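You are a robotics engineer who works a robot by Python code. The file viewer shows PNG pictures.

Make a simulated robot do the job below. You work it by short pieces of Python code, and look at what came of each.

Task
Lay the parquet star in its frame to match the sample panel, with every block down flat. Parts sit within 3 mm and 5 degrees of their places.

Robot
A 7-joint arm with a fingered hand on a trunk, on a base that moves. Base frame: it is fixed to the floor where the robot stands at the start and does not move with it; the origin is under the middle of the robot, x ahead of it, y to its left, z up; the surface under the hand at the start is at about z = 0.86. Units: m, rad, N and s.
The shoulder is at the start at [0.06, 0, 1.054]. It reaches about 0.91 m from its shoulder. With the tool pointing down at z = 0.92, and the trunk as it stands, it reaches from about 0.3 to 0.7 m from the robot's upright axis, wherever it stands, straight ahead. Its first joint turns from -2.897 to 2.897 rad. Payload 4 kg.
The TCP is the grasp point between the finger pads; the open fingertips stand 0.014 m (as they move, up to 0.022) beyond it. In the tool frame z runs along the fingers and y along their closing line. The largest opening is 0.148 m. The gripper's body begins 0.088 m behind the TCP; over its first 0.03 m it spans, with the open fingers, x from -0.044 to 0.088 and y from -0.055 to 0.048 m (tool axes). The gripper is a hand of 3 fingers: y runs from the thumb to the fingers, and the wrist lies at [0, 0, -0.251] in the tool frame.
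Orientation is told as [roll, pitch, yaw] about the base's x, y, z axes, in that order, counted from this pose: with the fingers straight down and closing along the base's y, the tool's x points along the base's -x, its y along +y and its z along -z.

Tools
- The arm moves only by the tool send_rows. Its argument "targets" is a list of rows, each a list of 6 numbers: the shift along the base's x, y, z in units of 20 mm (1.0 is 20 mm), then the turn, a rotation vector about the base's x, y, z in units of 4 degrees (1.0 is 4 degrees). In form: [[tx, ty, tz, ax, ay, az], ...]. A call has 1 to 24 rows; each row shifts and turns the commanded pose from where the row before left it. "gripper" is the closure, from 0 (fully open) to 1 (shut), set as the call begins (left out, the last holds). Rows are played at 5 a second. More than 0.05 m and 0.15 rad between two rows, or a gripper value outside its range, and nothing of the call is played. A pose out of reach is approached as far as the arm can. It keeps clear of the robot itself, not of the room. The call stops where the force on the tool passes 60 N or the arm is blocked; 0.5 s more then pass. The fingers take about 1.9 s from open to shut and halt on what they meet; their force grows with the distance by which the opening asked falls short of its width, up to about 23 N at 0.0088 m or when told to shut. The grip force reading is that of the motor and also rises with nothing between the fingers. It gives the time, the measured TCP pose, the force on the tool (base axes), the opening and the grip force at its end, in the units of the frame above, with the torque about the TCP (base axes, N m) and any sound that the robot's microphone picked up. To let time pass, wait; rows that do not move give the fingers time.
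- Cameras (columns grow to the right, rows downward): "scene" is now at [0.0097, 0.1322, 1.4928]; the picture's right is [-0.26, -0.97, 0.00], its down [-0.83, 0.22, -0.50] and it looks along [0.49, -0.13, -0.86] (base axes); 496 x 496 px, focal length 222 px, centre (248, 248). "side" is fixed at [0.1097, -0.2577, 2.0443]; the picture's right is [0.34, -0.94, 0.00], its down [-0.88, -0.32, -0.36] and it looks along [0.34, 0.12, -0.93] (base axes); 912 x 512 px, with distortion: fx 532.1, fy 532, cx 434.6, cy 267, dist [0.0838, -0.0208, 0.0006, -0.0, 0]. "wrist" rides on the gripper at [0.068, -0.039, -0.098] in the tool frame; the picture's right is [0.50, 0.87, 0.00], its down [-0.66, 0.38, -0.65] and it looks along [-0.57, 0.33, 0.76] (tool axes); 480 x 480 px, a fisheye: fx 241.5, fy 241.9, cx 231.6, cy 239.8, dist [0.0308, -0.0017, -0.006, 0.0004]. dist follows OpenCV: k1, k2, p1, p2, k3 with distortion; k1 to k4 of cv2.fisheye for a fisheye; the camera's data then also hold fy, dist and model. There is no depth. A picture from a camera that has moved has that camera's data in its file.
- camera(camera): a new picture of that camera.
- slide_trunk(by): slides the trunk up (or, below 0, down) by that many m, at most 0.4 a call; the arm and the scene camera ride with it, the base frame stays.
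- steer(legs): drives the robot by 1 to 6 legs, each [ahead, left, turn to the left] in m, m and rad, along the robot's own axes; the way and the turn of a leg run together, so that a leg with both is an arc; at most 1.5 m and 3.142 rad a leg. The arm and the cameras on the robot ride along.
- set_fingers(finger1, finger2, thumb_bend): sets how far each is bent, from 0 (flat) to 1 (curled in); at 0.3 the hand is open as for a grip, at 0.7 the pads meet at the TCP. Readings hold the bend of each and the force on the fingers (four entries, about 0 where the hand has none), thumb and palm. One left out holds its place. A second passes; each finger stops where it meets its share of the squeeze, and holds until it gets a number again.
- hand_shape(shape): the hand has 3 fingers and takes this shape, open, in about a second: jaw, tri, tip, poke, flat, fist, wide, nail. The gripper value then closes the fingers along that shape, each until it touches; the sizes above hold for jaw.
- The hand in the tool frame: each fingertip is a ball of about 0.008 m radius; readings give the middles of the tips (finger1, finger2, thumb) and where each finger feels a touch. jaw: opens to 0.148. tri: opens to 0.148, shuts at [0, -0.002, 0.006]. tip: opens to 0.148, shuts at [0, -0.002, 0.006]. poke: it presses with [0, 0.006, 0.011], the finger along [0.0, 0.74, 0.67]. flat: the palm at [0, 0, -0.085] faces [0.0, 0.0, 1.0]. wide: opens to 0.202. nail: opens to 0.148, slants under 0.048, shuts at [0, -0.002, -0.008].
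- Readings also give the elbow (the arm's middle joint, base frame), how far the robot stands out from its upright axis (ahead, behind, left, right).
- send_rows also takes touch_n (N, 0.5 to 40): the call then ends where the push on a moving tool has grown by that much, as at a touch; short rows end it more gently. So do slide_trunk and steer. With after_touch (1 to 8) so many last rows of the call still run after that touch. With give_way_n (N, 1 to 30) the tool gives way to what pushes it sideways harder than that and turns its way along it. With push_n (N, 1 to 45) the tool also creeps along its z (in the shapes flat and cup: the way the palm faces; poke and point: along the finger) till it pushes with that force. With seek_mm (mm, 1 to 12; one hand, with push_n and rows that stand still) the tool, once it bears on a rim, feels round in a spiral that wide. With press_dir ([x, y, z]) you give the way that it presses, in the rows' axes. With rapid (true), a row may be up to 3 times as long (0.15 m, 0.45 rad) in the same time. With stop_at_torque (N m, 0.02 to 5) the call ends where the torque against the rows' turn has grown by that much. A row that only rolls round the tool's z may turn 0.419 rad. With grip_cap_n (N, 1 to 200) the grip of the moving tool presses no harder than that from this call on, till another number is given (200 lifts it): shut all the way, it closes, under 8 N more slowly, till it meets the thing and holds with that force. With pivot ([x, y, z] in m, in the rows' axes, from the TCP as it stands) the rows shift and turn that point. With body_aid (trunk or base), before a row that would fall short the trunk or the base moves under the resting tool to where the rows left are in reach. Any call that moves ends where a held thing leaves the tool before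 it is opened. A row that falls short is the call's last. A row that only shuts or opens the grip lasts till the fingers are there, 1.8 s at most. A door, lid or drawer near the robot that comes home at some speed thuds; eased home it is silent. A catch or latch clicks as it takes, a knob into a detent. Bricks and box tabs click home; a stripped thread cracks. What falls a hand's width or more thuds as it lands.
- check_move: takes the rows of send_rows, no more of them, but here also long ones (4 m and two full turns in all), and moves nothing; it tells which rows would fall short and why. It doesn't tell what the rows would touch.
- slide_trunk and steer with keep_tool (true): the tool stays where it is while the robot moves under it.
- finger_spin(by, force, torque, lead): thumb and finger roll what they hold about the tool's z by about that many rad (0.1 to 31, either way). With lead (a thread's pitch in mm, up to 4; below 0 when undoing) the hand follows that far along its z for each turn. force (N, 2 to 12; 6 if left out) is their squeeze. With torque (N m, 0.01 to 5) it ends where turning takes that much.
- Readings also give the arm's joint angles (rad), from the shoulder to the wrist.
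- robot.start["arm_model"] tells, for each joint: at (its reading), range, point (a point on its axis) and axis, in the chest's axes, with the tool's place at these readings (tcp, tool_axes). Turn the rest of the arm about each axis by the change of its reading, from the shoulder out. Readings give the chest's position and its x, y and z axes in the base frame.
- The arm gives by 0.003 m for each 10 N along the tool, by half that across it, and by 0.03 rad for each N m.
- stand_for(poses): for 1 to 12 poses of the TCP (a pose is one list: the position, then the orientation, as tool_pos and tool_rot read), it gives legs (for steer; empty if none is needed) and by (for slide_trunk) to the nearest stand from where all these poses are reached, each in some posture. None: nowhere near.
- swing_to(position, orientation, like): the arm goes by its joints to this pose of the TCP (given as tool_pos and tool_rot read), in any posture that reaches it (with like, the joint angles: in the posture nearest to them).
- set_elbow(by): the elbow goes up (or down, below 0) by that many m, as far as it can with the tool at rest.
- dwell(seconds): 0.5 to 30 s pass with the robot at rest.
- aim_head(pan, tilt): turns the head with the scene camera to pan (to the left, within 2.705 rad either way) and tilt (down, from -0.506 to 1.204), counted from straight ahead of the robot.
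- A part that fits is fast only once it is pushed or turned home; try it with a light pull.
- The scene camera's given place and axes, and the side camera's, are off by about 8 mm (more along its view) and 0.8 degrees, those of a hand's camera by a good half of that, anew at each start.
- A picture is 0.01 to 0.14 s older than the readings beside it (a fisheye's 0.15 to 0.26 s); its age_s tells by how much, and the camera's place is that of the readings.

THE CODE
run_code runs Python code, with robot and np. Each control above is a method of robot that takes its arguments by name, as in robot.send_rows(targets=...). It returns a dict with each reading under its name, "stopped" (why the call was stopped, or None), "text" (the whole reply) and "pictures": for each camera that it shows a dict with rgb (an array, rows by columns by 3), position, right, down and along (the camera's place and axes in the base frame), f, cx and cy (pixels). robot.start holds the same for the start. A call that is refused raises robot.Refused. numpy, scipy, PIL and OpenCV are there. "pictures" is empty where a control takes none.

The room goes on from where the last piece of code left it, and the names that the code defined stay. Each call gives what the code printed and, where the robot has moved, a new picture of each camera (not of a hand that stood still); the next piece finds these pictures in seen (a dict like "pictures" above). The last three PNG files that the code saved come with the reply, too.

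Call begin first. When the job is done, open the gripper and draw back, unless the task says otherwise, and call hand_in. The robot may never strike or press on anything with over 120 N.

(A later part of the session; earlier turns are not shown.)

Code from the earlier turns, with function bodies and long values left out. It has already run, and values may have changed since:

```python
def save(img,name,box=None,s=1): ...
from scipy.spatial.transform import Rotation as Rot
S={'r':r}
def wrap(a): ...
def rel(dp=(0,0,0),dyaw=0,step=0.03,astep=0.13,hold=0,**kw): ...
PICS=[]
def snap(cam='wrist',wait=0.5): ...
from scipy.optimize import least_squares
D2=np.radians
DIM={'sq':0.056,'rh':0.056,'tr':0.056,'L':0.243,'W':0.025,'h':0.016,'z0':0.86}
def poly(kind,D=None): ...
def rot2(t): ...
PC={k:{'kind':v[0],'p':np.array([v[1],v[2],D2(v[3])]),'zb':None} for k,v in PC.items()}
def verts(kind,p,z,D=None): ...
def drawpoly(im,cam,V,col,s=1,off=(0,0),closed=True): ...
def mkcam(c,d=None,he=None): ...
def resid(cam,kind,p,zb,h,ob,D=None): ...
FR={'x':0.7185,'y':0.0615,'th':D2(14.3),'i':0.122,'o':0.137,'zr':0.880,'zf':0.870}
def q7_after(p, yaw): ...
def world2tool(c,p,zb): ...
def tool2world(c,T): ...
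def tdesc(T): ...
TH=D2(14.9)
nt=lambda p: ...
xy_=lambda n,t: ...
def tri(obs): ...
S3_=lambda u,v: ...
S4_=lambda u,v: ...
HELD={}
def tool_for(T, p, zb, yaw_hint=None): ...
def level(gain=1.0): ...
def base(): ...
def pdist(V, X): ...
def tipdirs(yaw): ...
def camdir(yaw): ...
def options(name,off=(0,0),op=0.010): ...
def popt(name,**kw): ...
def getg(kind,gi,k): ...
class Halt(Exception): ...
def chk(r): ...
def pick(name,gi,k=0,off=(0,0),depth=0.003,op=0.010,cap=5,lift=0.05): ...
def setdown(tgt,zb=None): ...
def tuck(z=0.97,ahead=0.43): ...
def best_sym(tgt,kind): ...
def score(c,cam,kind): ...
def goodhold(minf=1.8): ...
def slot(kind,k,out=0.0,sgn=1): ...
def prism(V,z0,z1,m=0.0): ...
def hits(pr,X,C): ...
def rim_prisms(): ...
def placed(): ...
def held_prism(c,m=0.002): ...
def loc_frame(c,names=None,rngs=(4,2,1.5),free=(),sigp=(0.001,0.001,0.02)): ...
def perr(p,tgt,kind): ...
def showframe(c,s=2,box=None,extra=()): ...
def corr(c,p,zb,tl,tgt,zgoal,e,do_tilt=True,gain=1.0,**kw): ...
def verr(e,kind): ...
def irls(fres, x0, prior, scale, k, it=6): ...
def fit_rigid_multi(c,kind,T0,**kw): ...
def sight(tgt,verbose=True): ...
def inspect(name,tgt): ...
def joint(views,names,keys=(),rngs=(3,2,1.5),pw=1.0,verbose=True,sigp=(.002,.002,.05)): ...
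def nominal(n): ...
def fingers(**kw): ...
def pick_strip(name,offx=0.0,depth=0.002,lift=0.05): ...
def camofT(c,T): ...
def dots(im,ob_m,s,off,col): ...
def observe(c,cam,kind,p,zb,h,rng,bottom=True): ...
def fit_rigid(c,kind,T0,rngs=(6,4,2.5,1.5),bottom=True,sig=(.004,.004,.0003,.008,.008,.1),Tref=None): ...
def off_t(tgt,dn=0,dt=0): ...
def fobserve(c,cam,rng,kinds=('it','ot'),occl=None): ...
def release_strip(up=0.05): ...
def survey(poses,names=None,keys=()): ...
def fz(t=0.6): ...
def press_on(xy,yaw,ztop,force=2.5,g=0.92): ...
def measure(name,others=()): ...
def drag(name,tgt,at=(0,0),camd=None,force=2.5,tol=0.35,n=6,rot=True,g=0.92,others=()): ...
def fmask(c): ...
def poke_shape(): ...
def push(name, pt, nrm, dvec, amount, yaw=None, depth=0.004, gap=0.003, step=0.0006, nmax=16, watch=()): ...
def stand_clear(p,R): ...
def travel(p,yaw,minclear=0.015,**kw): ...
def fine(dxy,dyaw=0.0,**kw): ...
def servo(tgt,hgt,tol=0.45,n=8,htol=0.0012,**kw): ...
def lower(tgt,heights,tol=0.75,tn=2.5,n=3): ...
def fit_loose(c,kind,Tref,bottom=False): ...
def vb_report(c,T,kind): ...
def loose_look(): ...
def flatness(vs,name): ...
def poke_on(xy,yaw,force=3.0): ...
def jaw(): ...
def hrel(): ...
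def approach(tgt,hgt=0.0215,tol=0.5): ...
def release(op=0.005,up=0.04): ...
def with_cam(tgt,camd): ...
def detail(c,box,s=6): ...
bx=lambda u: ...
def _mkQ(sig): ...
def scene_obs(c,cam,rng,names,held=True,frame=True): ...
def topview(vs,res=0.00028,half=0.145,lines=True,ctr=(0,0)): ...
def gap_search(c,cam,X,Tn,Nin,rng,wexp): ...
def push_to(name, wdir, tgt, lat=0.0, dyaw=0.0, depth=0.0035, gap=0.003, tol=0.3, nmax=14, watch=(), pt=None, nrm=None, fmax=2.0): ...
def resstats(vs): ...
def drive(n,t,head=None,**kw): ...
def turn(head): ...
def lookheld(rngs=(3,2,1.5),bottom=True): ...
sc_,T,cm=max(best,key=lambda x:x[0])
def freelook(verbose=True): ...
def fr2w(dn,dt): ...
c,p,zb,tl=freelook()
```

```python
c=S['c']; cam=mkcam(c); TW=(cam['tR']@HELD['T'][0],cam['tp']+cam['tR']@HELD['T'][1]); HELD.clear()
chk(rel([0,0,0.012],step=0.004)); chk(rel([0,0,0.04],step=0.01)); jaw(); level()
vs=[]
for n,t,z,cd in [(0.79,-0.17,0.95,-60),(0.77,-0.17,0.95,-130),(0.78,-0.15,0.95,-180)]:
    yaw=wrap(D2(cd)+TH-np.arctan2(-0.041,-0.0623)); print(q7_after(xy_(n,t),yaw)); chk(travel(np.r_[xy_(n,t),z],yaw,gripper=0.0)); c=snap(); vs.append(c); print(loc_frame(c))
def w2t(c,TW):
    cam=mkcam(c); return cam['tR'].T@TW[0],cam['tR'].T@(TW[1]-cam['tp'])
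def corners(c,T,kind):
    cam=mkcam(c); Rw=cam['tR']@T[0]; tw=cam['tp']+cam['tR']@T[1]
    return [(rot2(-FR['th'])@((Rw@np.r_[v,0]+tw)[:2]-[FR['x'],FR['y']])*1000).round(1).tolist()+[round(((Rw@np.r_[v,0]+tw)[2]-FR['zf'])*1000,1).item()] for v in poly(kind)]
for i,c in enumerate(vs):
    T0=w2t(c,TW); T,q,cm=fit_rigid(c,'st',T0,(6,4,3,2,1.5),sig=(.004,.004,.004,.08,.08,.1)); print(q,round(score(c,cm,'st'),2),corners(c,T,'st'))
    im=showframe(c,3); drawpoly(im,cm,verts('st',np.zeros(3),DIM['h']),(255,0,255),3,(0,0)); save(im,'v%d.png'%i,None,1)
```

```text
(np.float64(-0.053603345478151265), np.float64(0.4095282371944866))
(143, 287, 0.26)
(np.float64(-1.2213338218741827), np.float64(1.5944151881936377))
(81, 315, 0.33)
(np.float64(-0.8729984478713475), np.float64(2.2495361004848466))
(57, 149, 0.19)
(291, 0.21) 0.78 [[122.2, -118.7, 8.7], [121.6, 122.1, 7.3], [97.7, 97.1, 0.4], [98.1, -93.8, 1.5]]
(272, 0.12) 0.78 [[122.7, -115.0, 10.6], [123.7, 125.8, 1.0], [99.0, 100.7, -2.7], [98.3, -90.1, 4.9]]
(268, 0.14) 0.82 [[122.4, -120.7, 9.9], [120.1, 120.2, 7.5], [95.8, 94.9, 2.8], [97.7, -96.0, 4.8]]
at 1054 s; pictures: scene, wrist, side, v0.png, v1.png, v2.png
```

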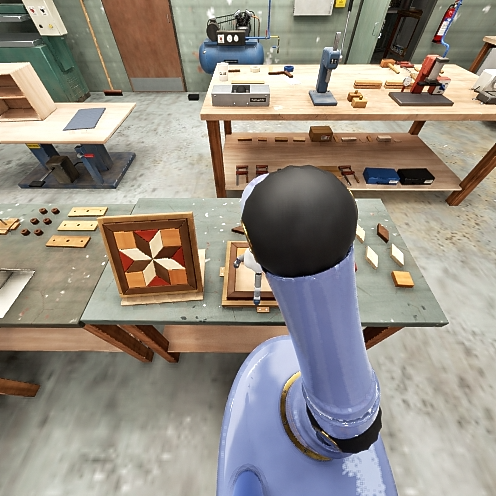

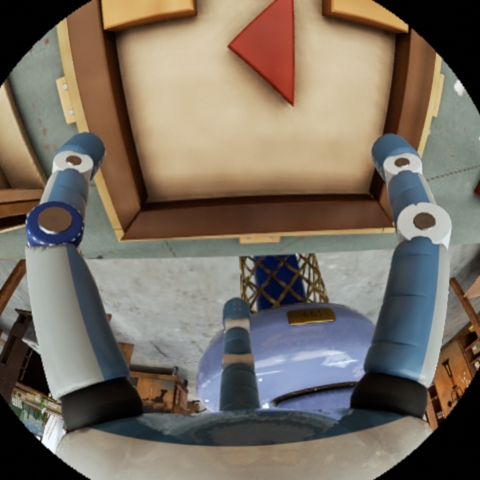

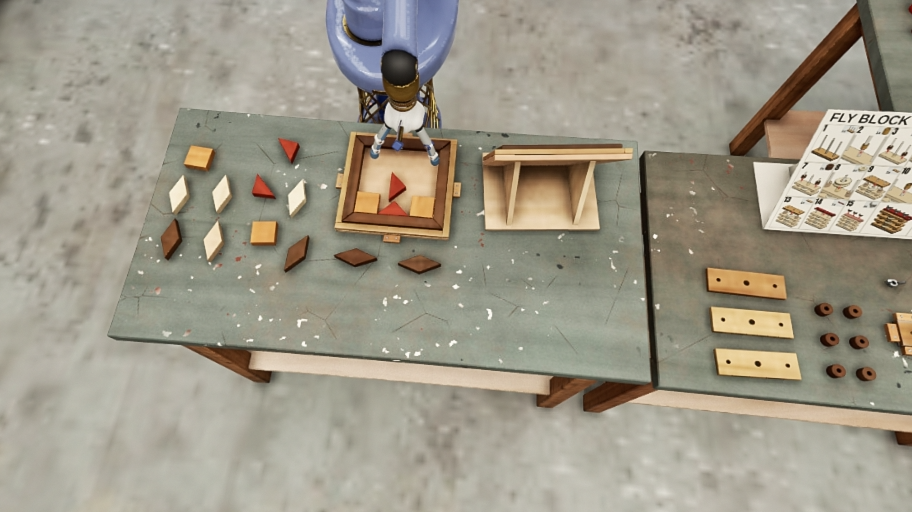

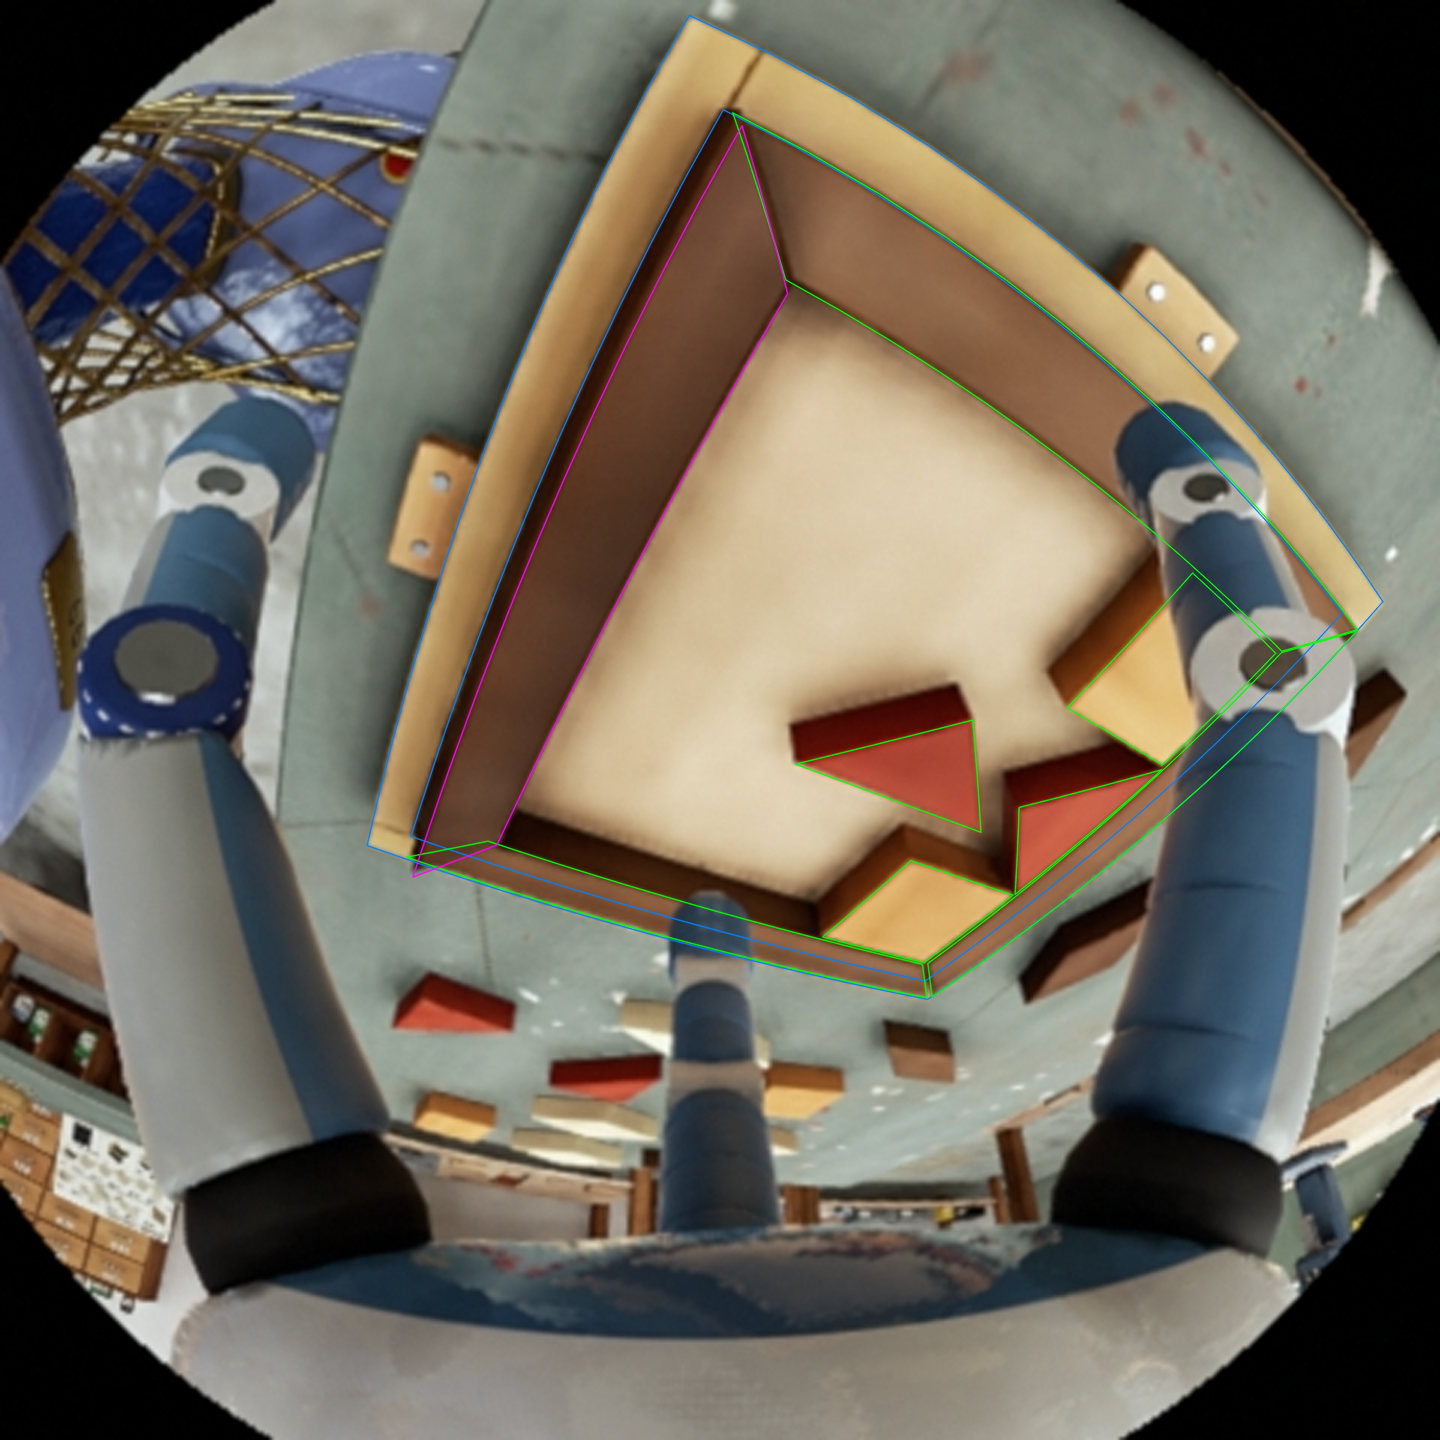

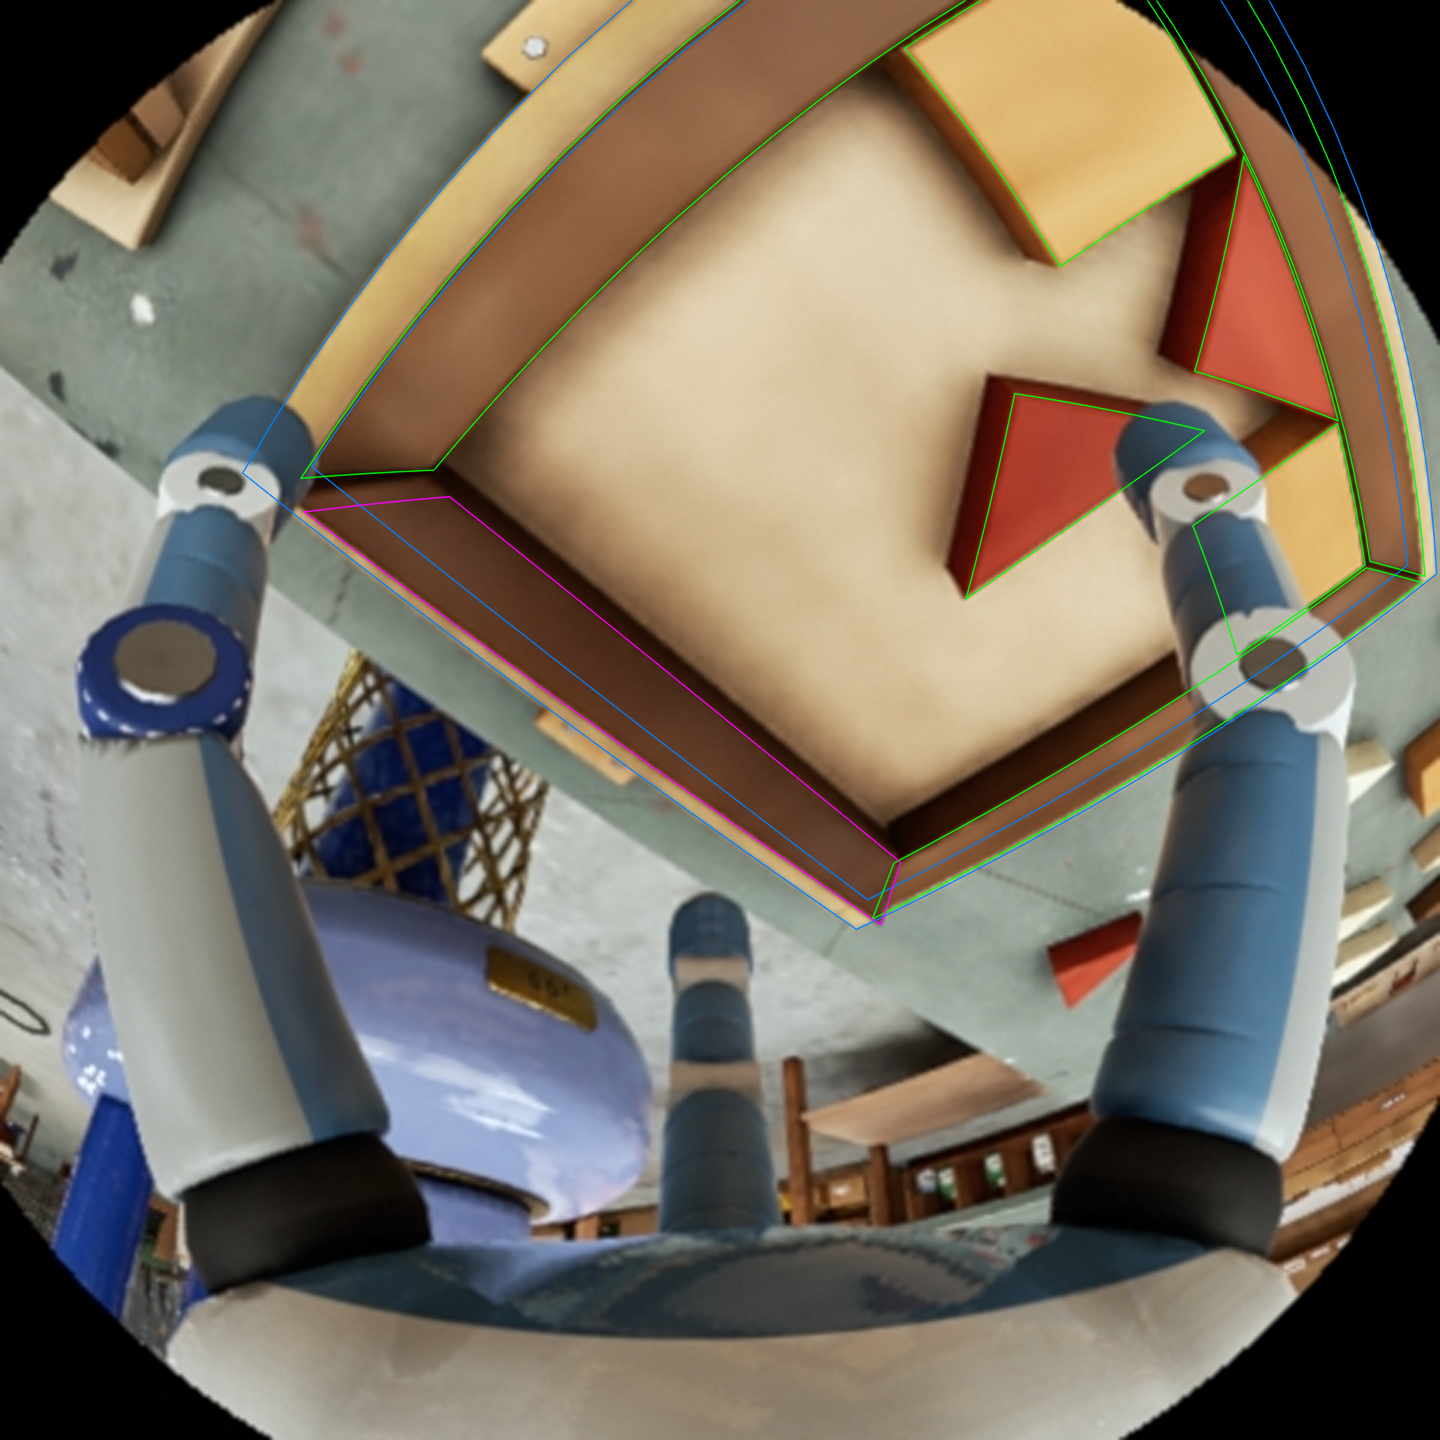

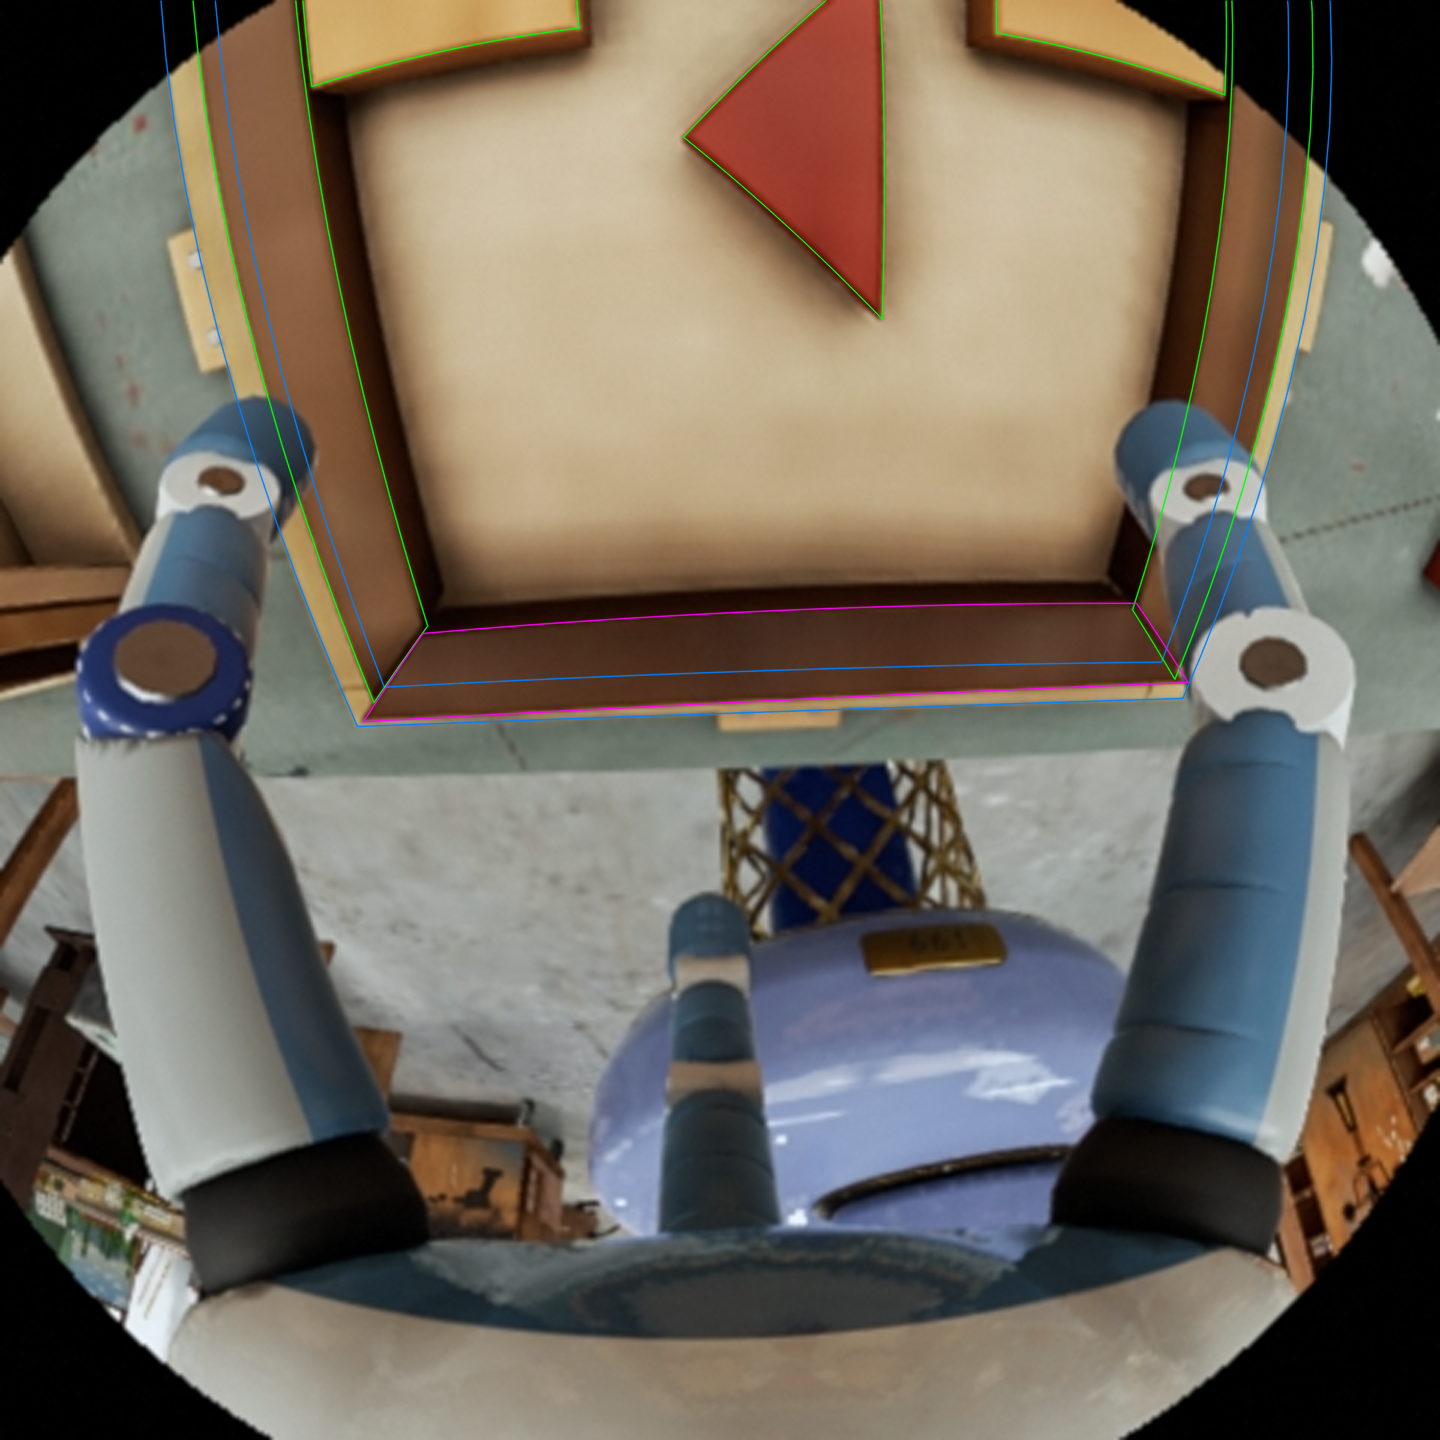

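```python
C0=np.array([FR['x'],FR['y']])
def frp(n,t): return C0+fr2w(n,t)
def tofr(xy): return rot2(-FR['th'])@(np.array(xy)[:2]-C0)*1000
c=vs[0]; T0=w2t(c,TW); T,q,cm=fit_rigid(c,'st',T0,(6,4,3,2,1.5),sig=(.004,.004,.004,.08,.08,.1)); cam=mkcam(c); TW=(cam['tR']@T[0],cam['tp']+cam['tR']@T[1])
ball=frp(134,-3); yaw=wrap(FR['th']+np.pi/2)
poke_shape(); chk(travel(np.r_[ball,0.945],yaw)); level()
for z in (0.922,0.902):
    c=snap(); loc_frame(c); cam=mkcam(c); tip=cam['tR']@np.r_[c['tips'][2][:2],0]
    chk(rel(np.r_[ball-cam['tp'][:2]-tip[:2],z-cam['tp'][2]],step=0.004,touch_n=3))
def tipinfo(c):
    cam=mkcam(c); w=cam['tp']+cam['tR']@c['tips'][2]; return np.r_[tofr(w),(w[2]-FR['zf'])*1000].round(1)
def lookW(show=True):
    global TW
    c=snap(); S['c']=c; ql=loc_frame(c); out=[]
    for dr in (0,6,12,17):
        T1=w2t(c,TW); Rr=Rot.from_rotvec([D2(dr),0,0]).as_matrix(); T0=(T1[0]@Rr,T1[1]+T1[0]@[0,0.0125,0]-T1[0]@Rr@[0,0.0125,0])
        T,q,cm=fit_rigid(c,'st',T0,(4,3,2,1.5),sig=(.003,.003,.002,.08,.08,.1)); out.append((score(c,cm,'st'),T,q,cm))
    sc_,T,q,cm=max(out,key=lambda x:x[0]); print('tip',tipinfo(c),'F',S['r']['mean force'],S['r']['finger forces'][4],round(sc_,2),q,corners(c,T,'st'))
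    im=showframe(c,3); drawpoly(im,cm,verts('st',np.zeros(3),DIM['h']),(255,0,255),3,(0,0)); save(im,'a.png',None,1); return c
c=lookW()
```

```text
tip [134.1  -3.3  22.7] F [-0.36, -0.01, 0.28] 0.0 0.4 (198, 0.14) [[126.2, -117.9, 17.5], [121.5, 122.8, 7.2], [98.2, 97.0, 0.7], [101.9, -93.7, 8.9]]
at 1070 s; pictures: scene, wrist, side, a.png
```

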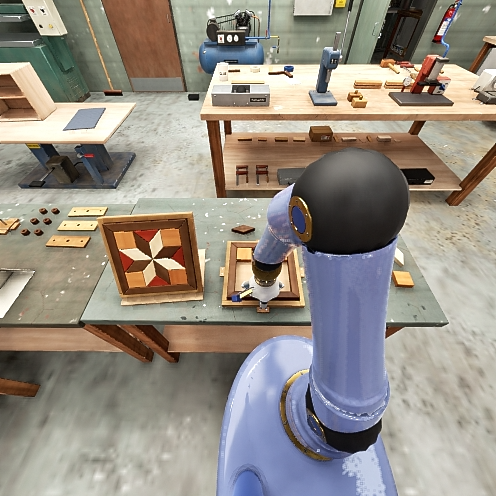

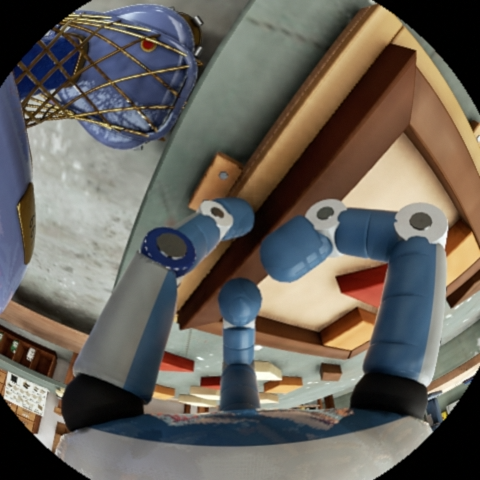

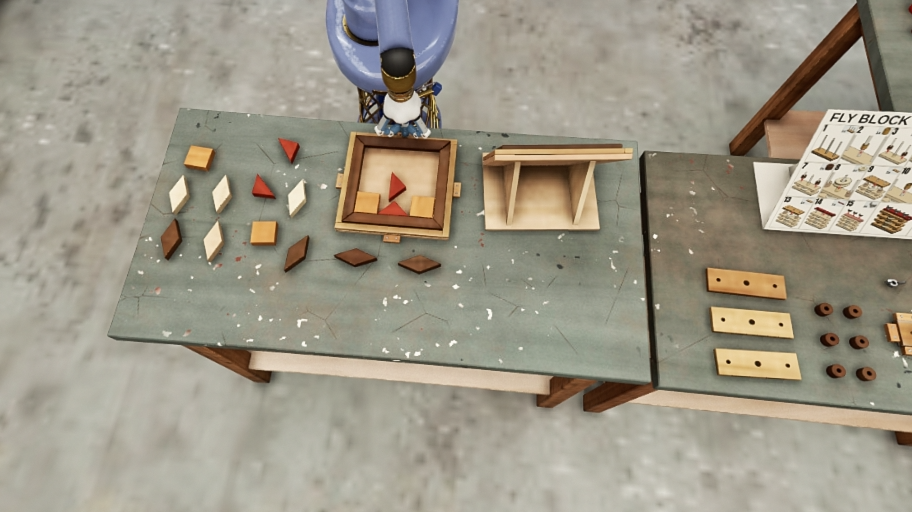

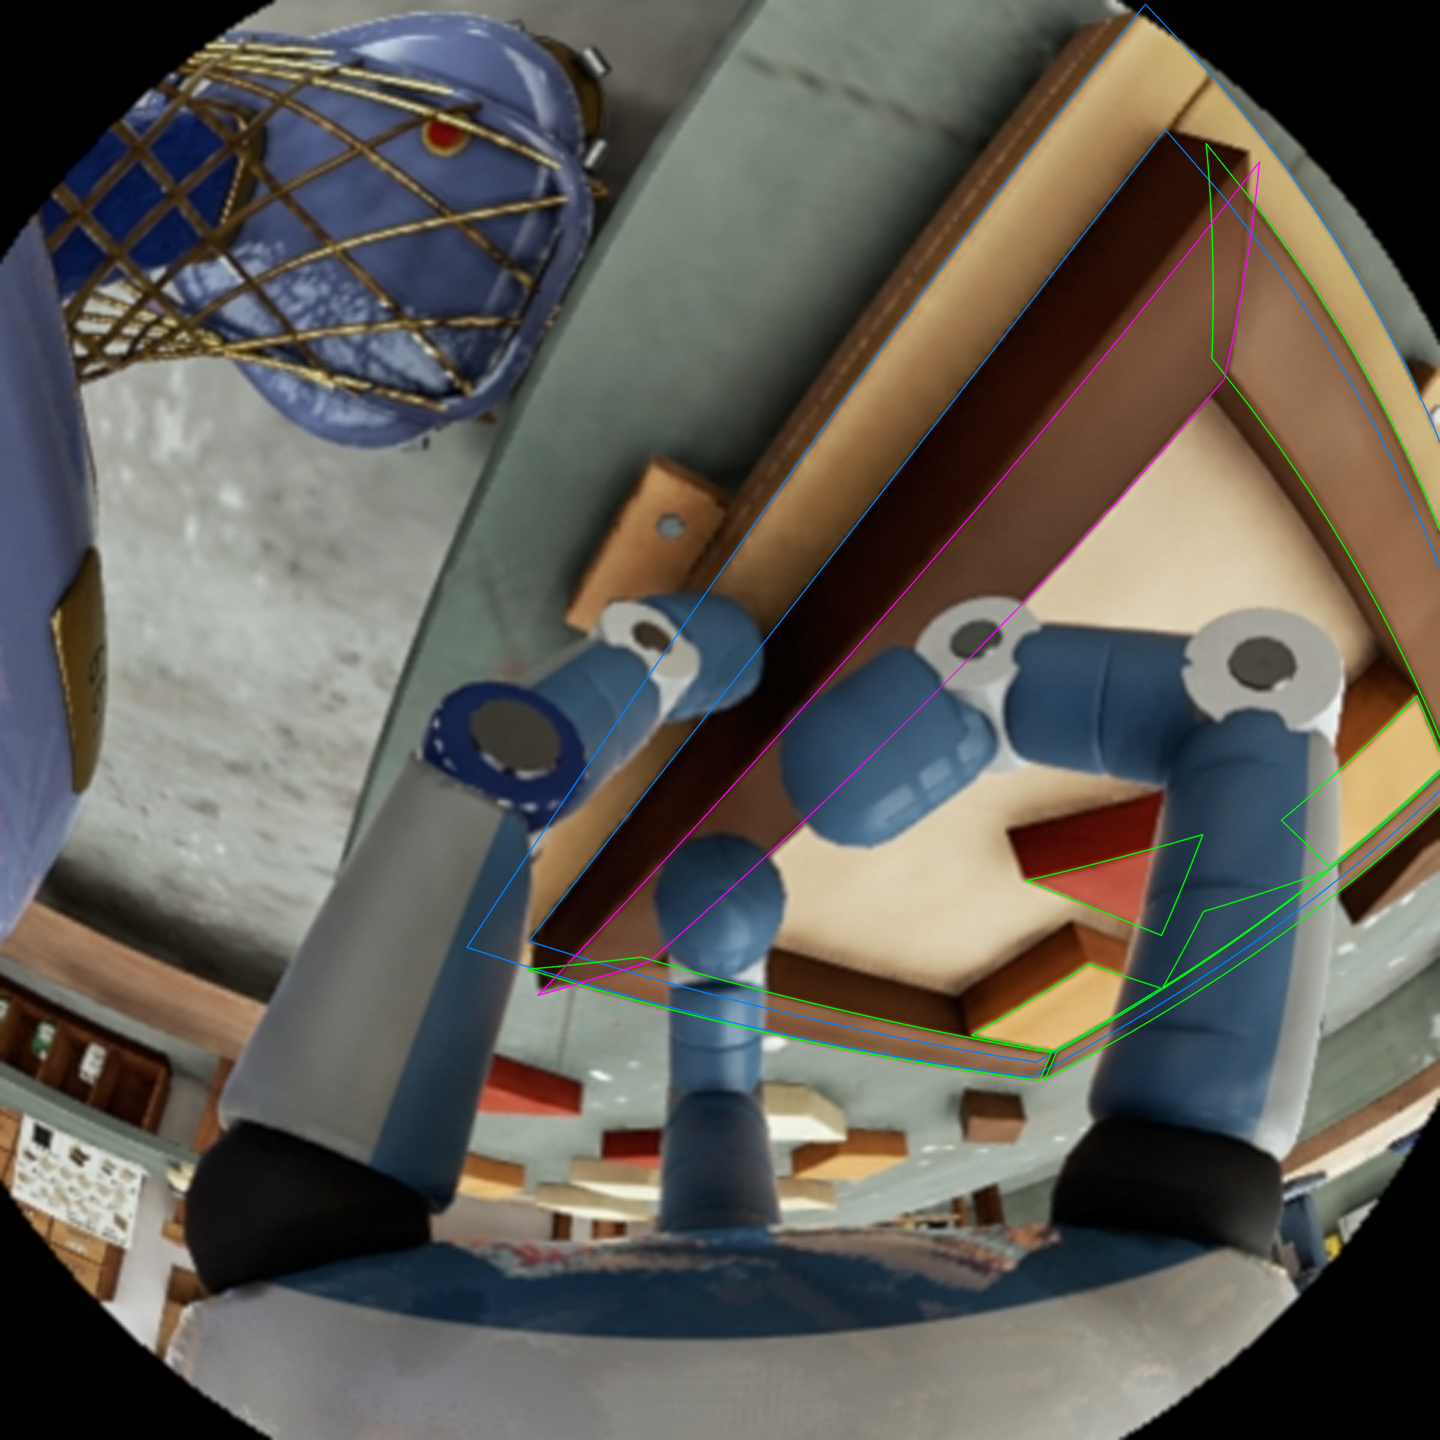

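```python
f0=fz(1.0)
r=rel([0,0,-0.004],step=0.001,touch_n=2); print(r['stopped'],fz()-f0)
prev=snap()
for i in range(7):
    r=rel(np.r_[fr2w(-1,0),0],step=0.001); f=fz()-f0; c=snap(wait=0); loc_frame(c)
    print(i,tipinfo(c),(rot2(-FR['th'])@f[:2]).round(1),f[2].round(1),S['r']['finger forces'][4])
    if np.linalg.norm(f)>1.5: break
c=lookW()
```

```text
None [ 0.34  0.1  -0.15]
0 [132.8  -2.9  18.3] [-0.1  0.3] 0.4 0.3
1 [131.8  -2.9  19.1] [0.1 0.1] -0.2 0.0
2 [131.2  -3.2  18.8] [-0.6 -0.1] 0.2 0.1
3 [130.1  -3.3  18.4] [-0.1  0. ] -0.4 0.0
4 [128.7  -3.5  18.8] [0.2 0. ] -0.3 0.1
5 [127.8  -3.7  18.5] [0.1 0.2] 0.3 0.4
6 [127.   -3.8  19.2] [0.8 0.1] -0.3 1.0
tip [126.3  -4.2  18.3] F [1.3, 0.1, 0.04] 1.7 0.46 (185, 0.29) [[124.9, -120.0, 13.9], [119.1, 120.7, 5.8], [95.3, 94.9, 1.2], [99.9, -95.8, 7.5]]
at 1081 s; pictures: scene, wrist, side, a.png
```

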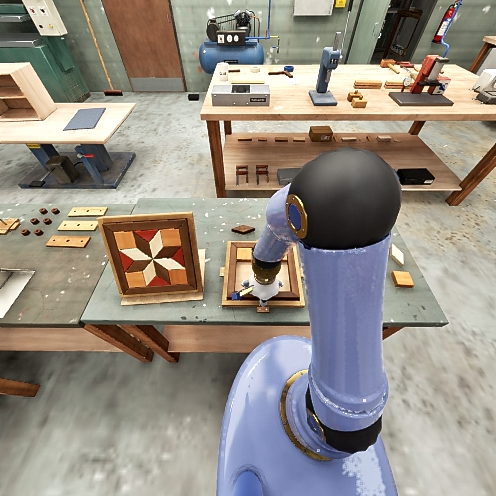

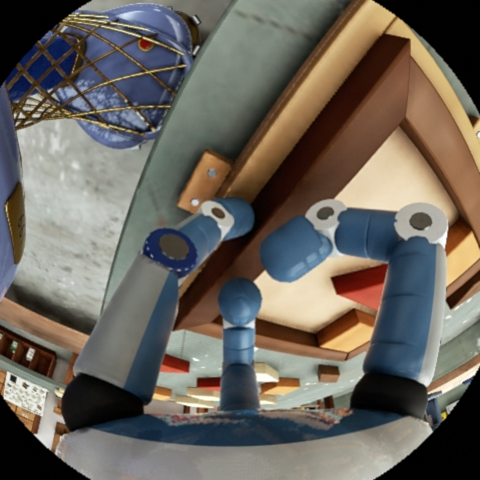

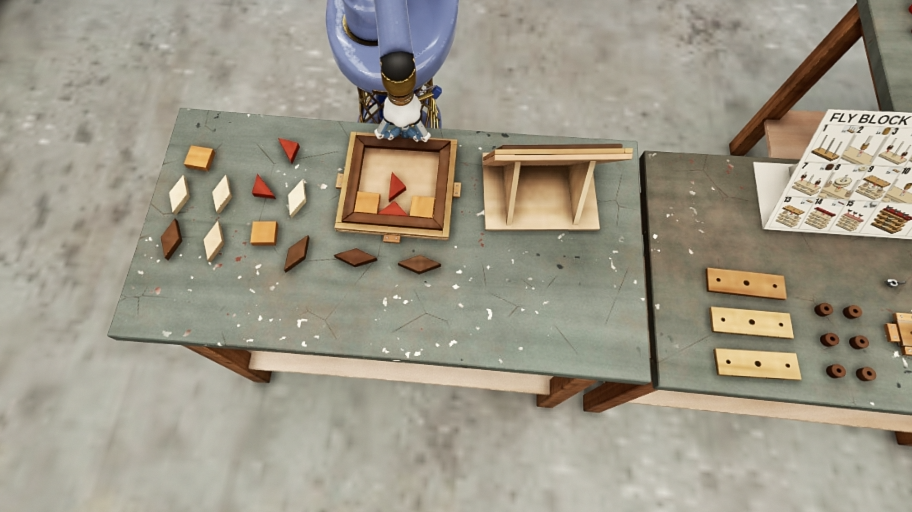

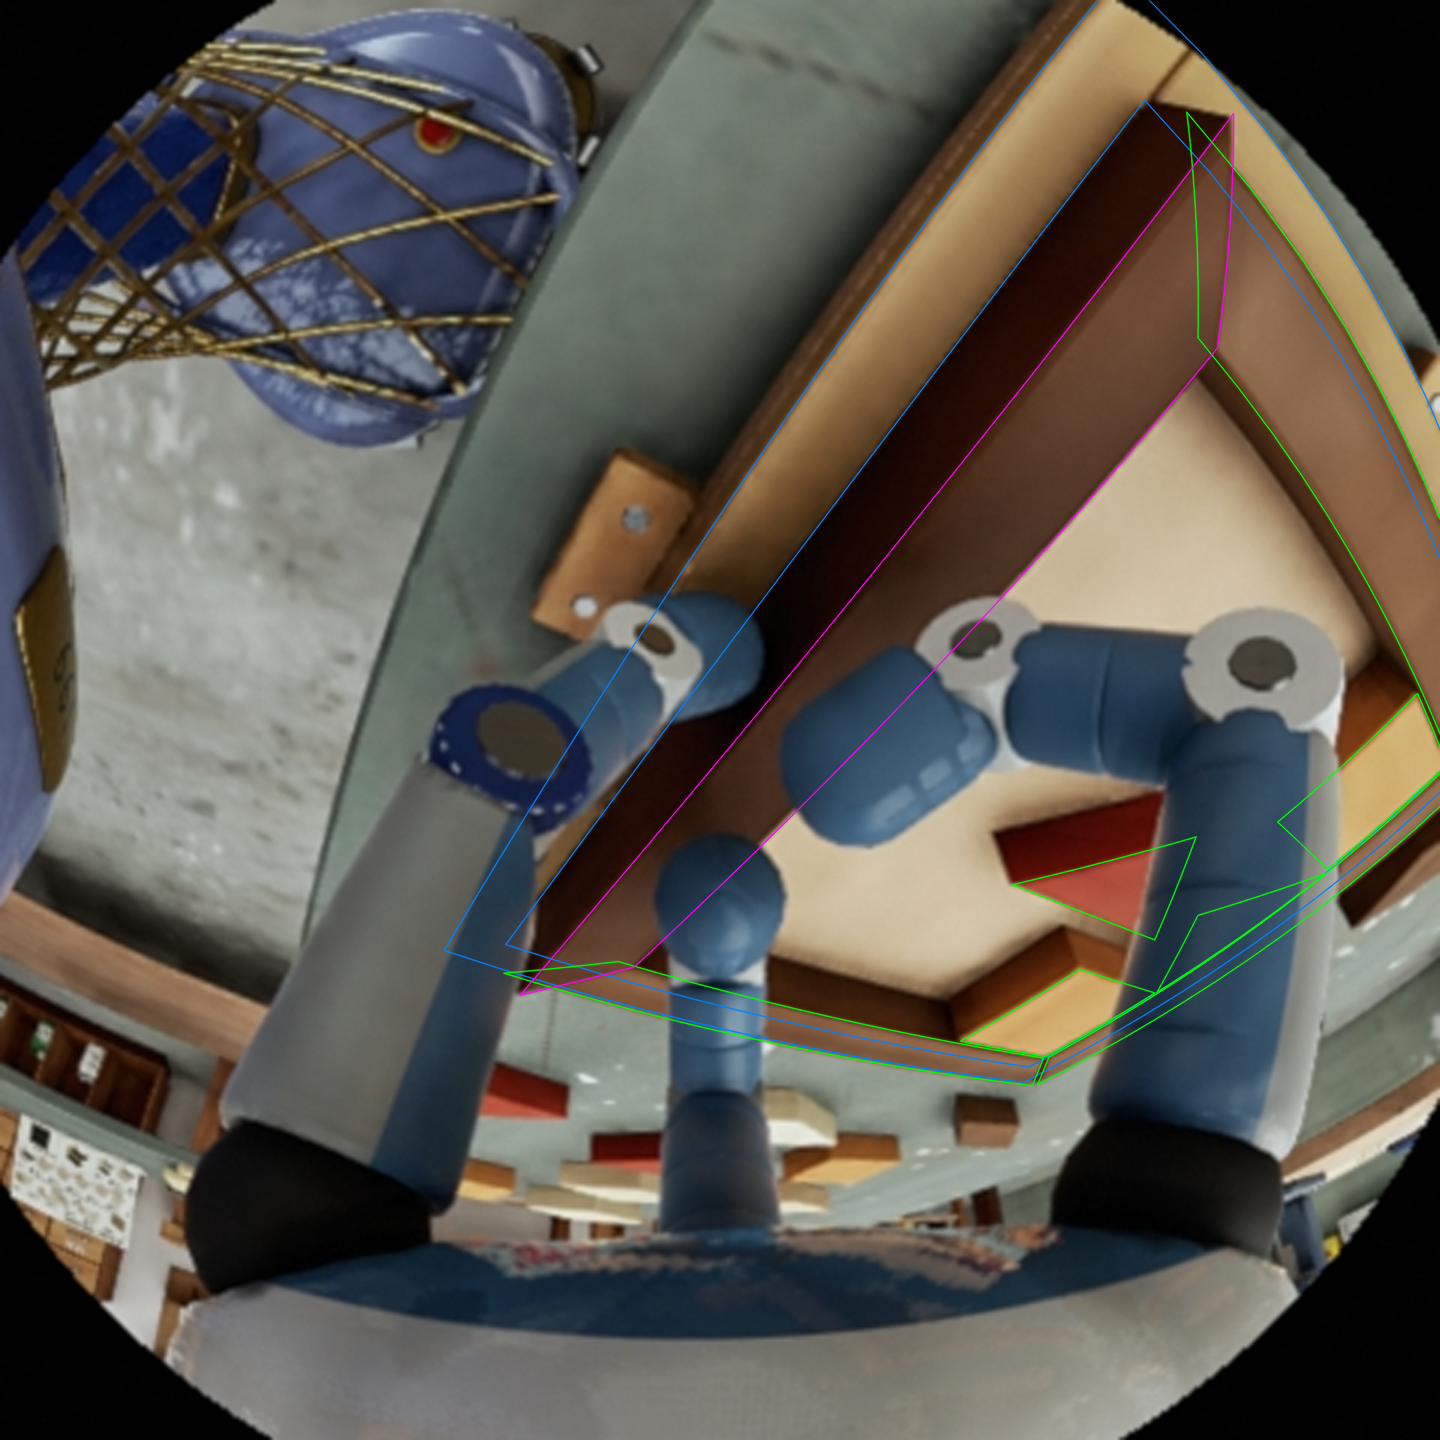

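```python
rel(np.r_[fr2w(3,0),0],step=0.001); cB=lookW()
def fit6(views,kind,TW0,rngs=(5,4,3,2,1.5,1.5),bottom=True):
    h=DIM['h']; Z=np.zeros(3); x=np.zeros(6)
    def app(x): return Rot.from_rotvec(x[3:]).as_matrix()@TW0[0],TW0[1]+x[:3]
    for rng in rngs:
        obs=[observe(c,camofT(c,w2t(c,app(x))),kind,Z,0,h,rng,bottom and rng<3.5) for c in views]
        f=lambda x: np.concatenate([resid(camofT(c,w2t(c,app(x))),kind,Z,0,h,ob) for c,ob in zip(views,obs)]+[x/[.01,.01,.01,.2,.2,.2]*0.3])
        s=least_squares(f,x,x_scale=[.001]*3+[.02]*3,loss='cauchy',f_scale=max(0.4,rng/3)); x=s.x
    T=app(x); return T,(len(s.fun)-6,round(float(np.median(np.abs(s.fun[:-6]))),2))
def cornersW(TW,kind,top=False):
    return [np.r_[tofr(w),(w[2]-FR['zf'])*1000].round(1).tolist() for w in [TW[0]@np.r_[v,DIM['h']*top]+TW[1] for v in poly(kind)]]
ids=[p['id'] for p in PICS if p['id']>=vs[0]['id']-1]; print(ids,[v['id'] for v in vs])
pre=PICS[vs[0]['id']-1]; post=PICS[vs[-1]['id']+3]
for nm,V in (('3 high',vs),('high+close',vs+[post]),('all',vs+[post,pre])):
    T6,q=fit6(V,'st',TW); print(nm,q,cornersW(T6,'st'),'top',cornersW(T6,'st',True))
ims=[]
for c in (vs[0],post,vs[1],vs[2]):
    cm=camofT(c,w2t(c,T6)); im=showframe(c,2); drawpoly(im,cm,verts('st',np.zeros(3),DIM['h']),(255,0,255),2,(0,0)); drawpoly(im,cm,verts('st',np.zeros(3),0),(0,255,255),2,(0,0)); ims.append(np.array(im))
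save(np.vstack([np.hstack(ims[:2]),np.hstack(ims[2:])]),'b.png',None,1)
```

```text
tip [129.1  -3.9  18.8] F [0.36, 0.24, -0.41] 0.0 0.47 (193, 0.31) [[124.9, -120.0, 13.8], [119.0, 120.7, 5.9], [95.2, 95.0, 1.3], [99.9, -95.8, 7.6]]
[313, 314, 315, 316, 317, 318, 319, 320, 321, 322, 323, 324, 325, 326, 327, 328, 329] [314, 315, 316]
3 high (809, 0.21) [[122.3, -120.3, 11.5], [120.7, 120.5, 6.7], [96.4, 95.2, 1.9], [97.7, -95.6, 5.8]] top [[118.5, -120.0, 29.1], [116.9, 120.8, 24.3], [92.6, 95.6, 19.5], [93.9, -95.3, 23.4]]
high+close (983, 0.33) [[122.6, -120.5, 10.8], [120.5, 120.4, 6.9], [96.3, 95.1, 2.1], [97.9, -95.7, 5.2]] top [[118.8, -120.2, 28.4], [116.8, 120.7, 24.5], [92.5, 95.4, 19.8], [94.2, -95.5, 22.8]]
all (1253, 0.37) [[122.9, -120.7, 10.7], [120.6, 120.1, 6.9], [96.4, 94.8, 2.0], [98.2, -96.0, 5.0]] top [[119.1, -120.5, 28.3], [116.8, 120.4, 24.4], [92.6, 95.1, 19.6], [94.4, -95.8, 22.6]]
at 1083 s; pictures: scene, wrist, side, a.png, b.png
```

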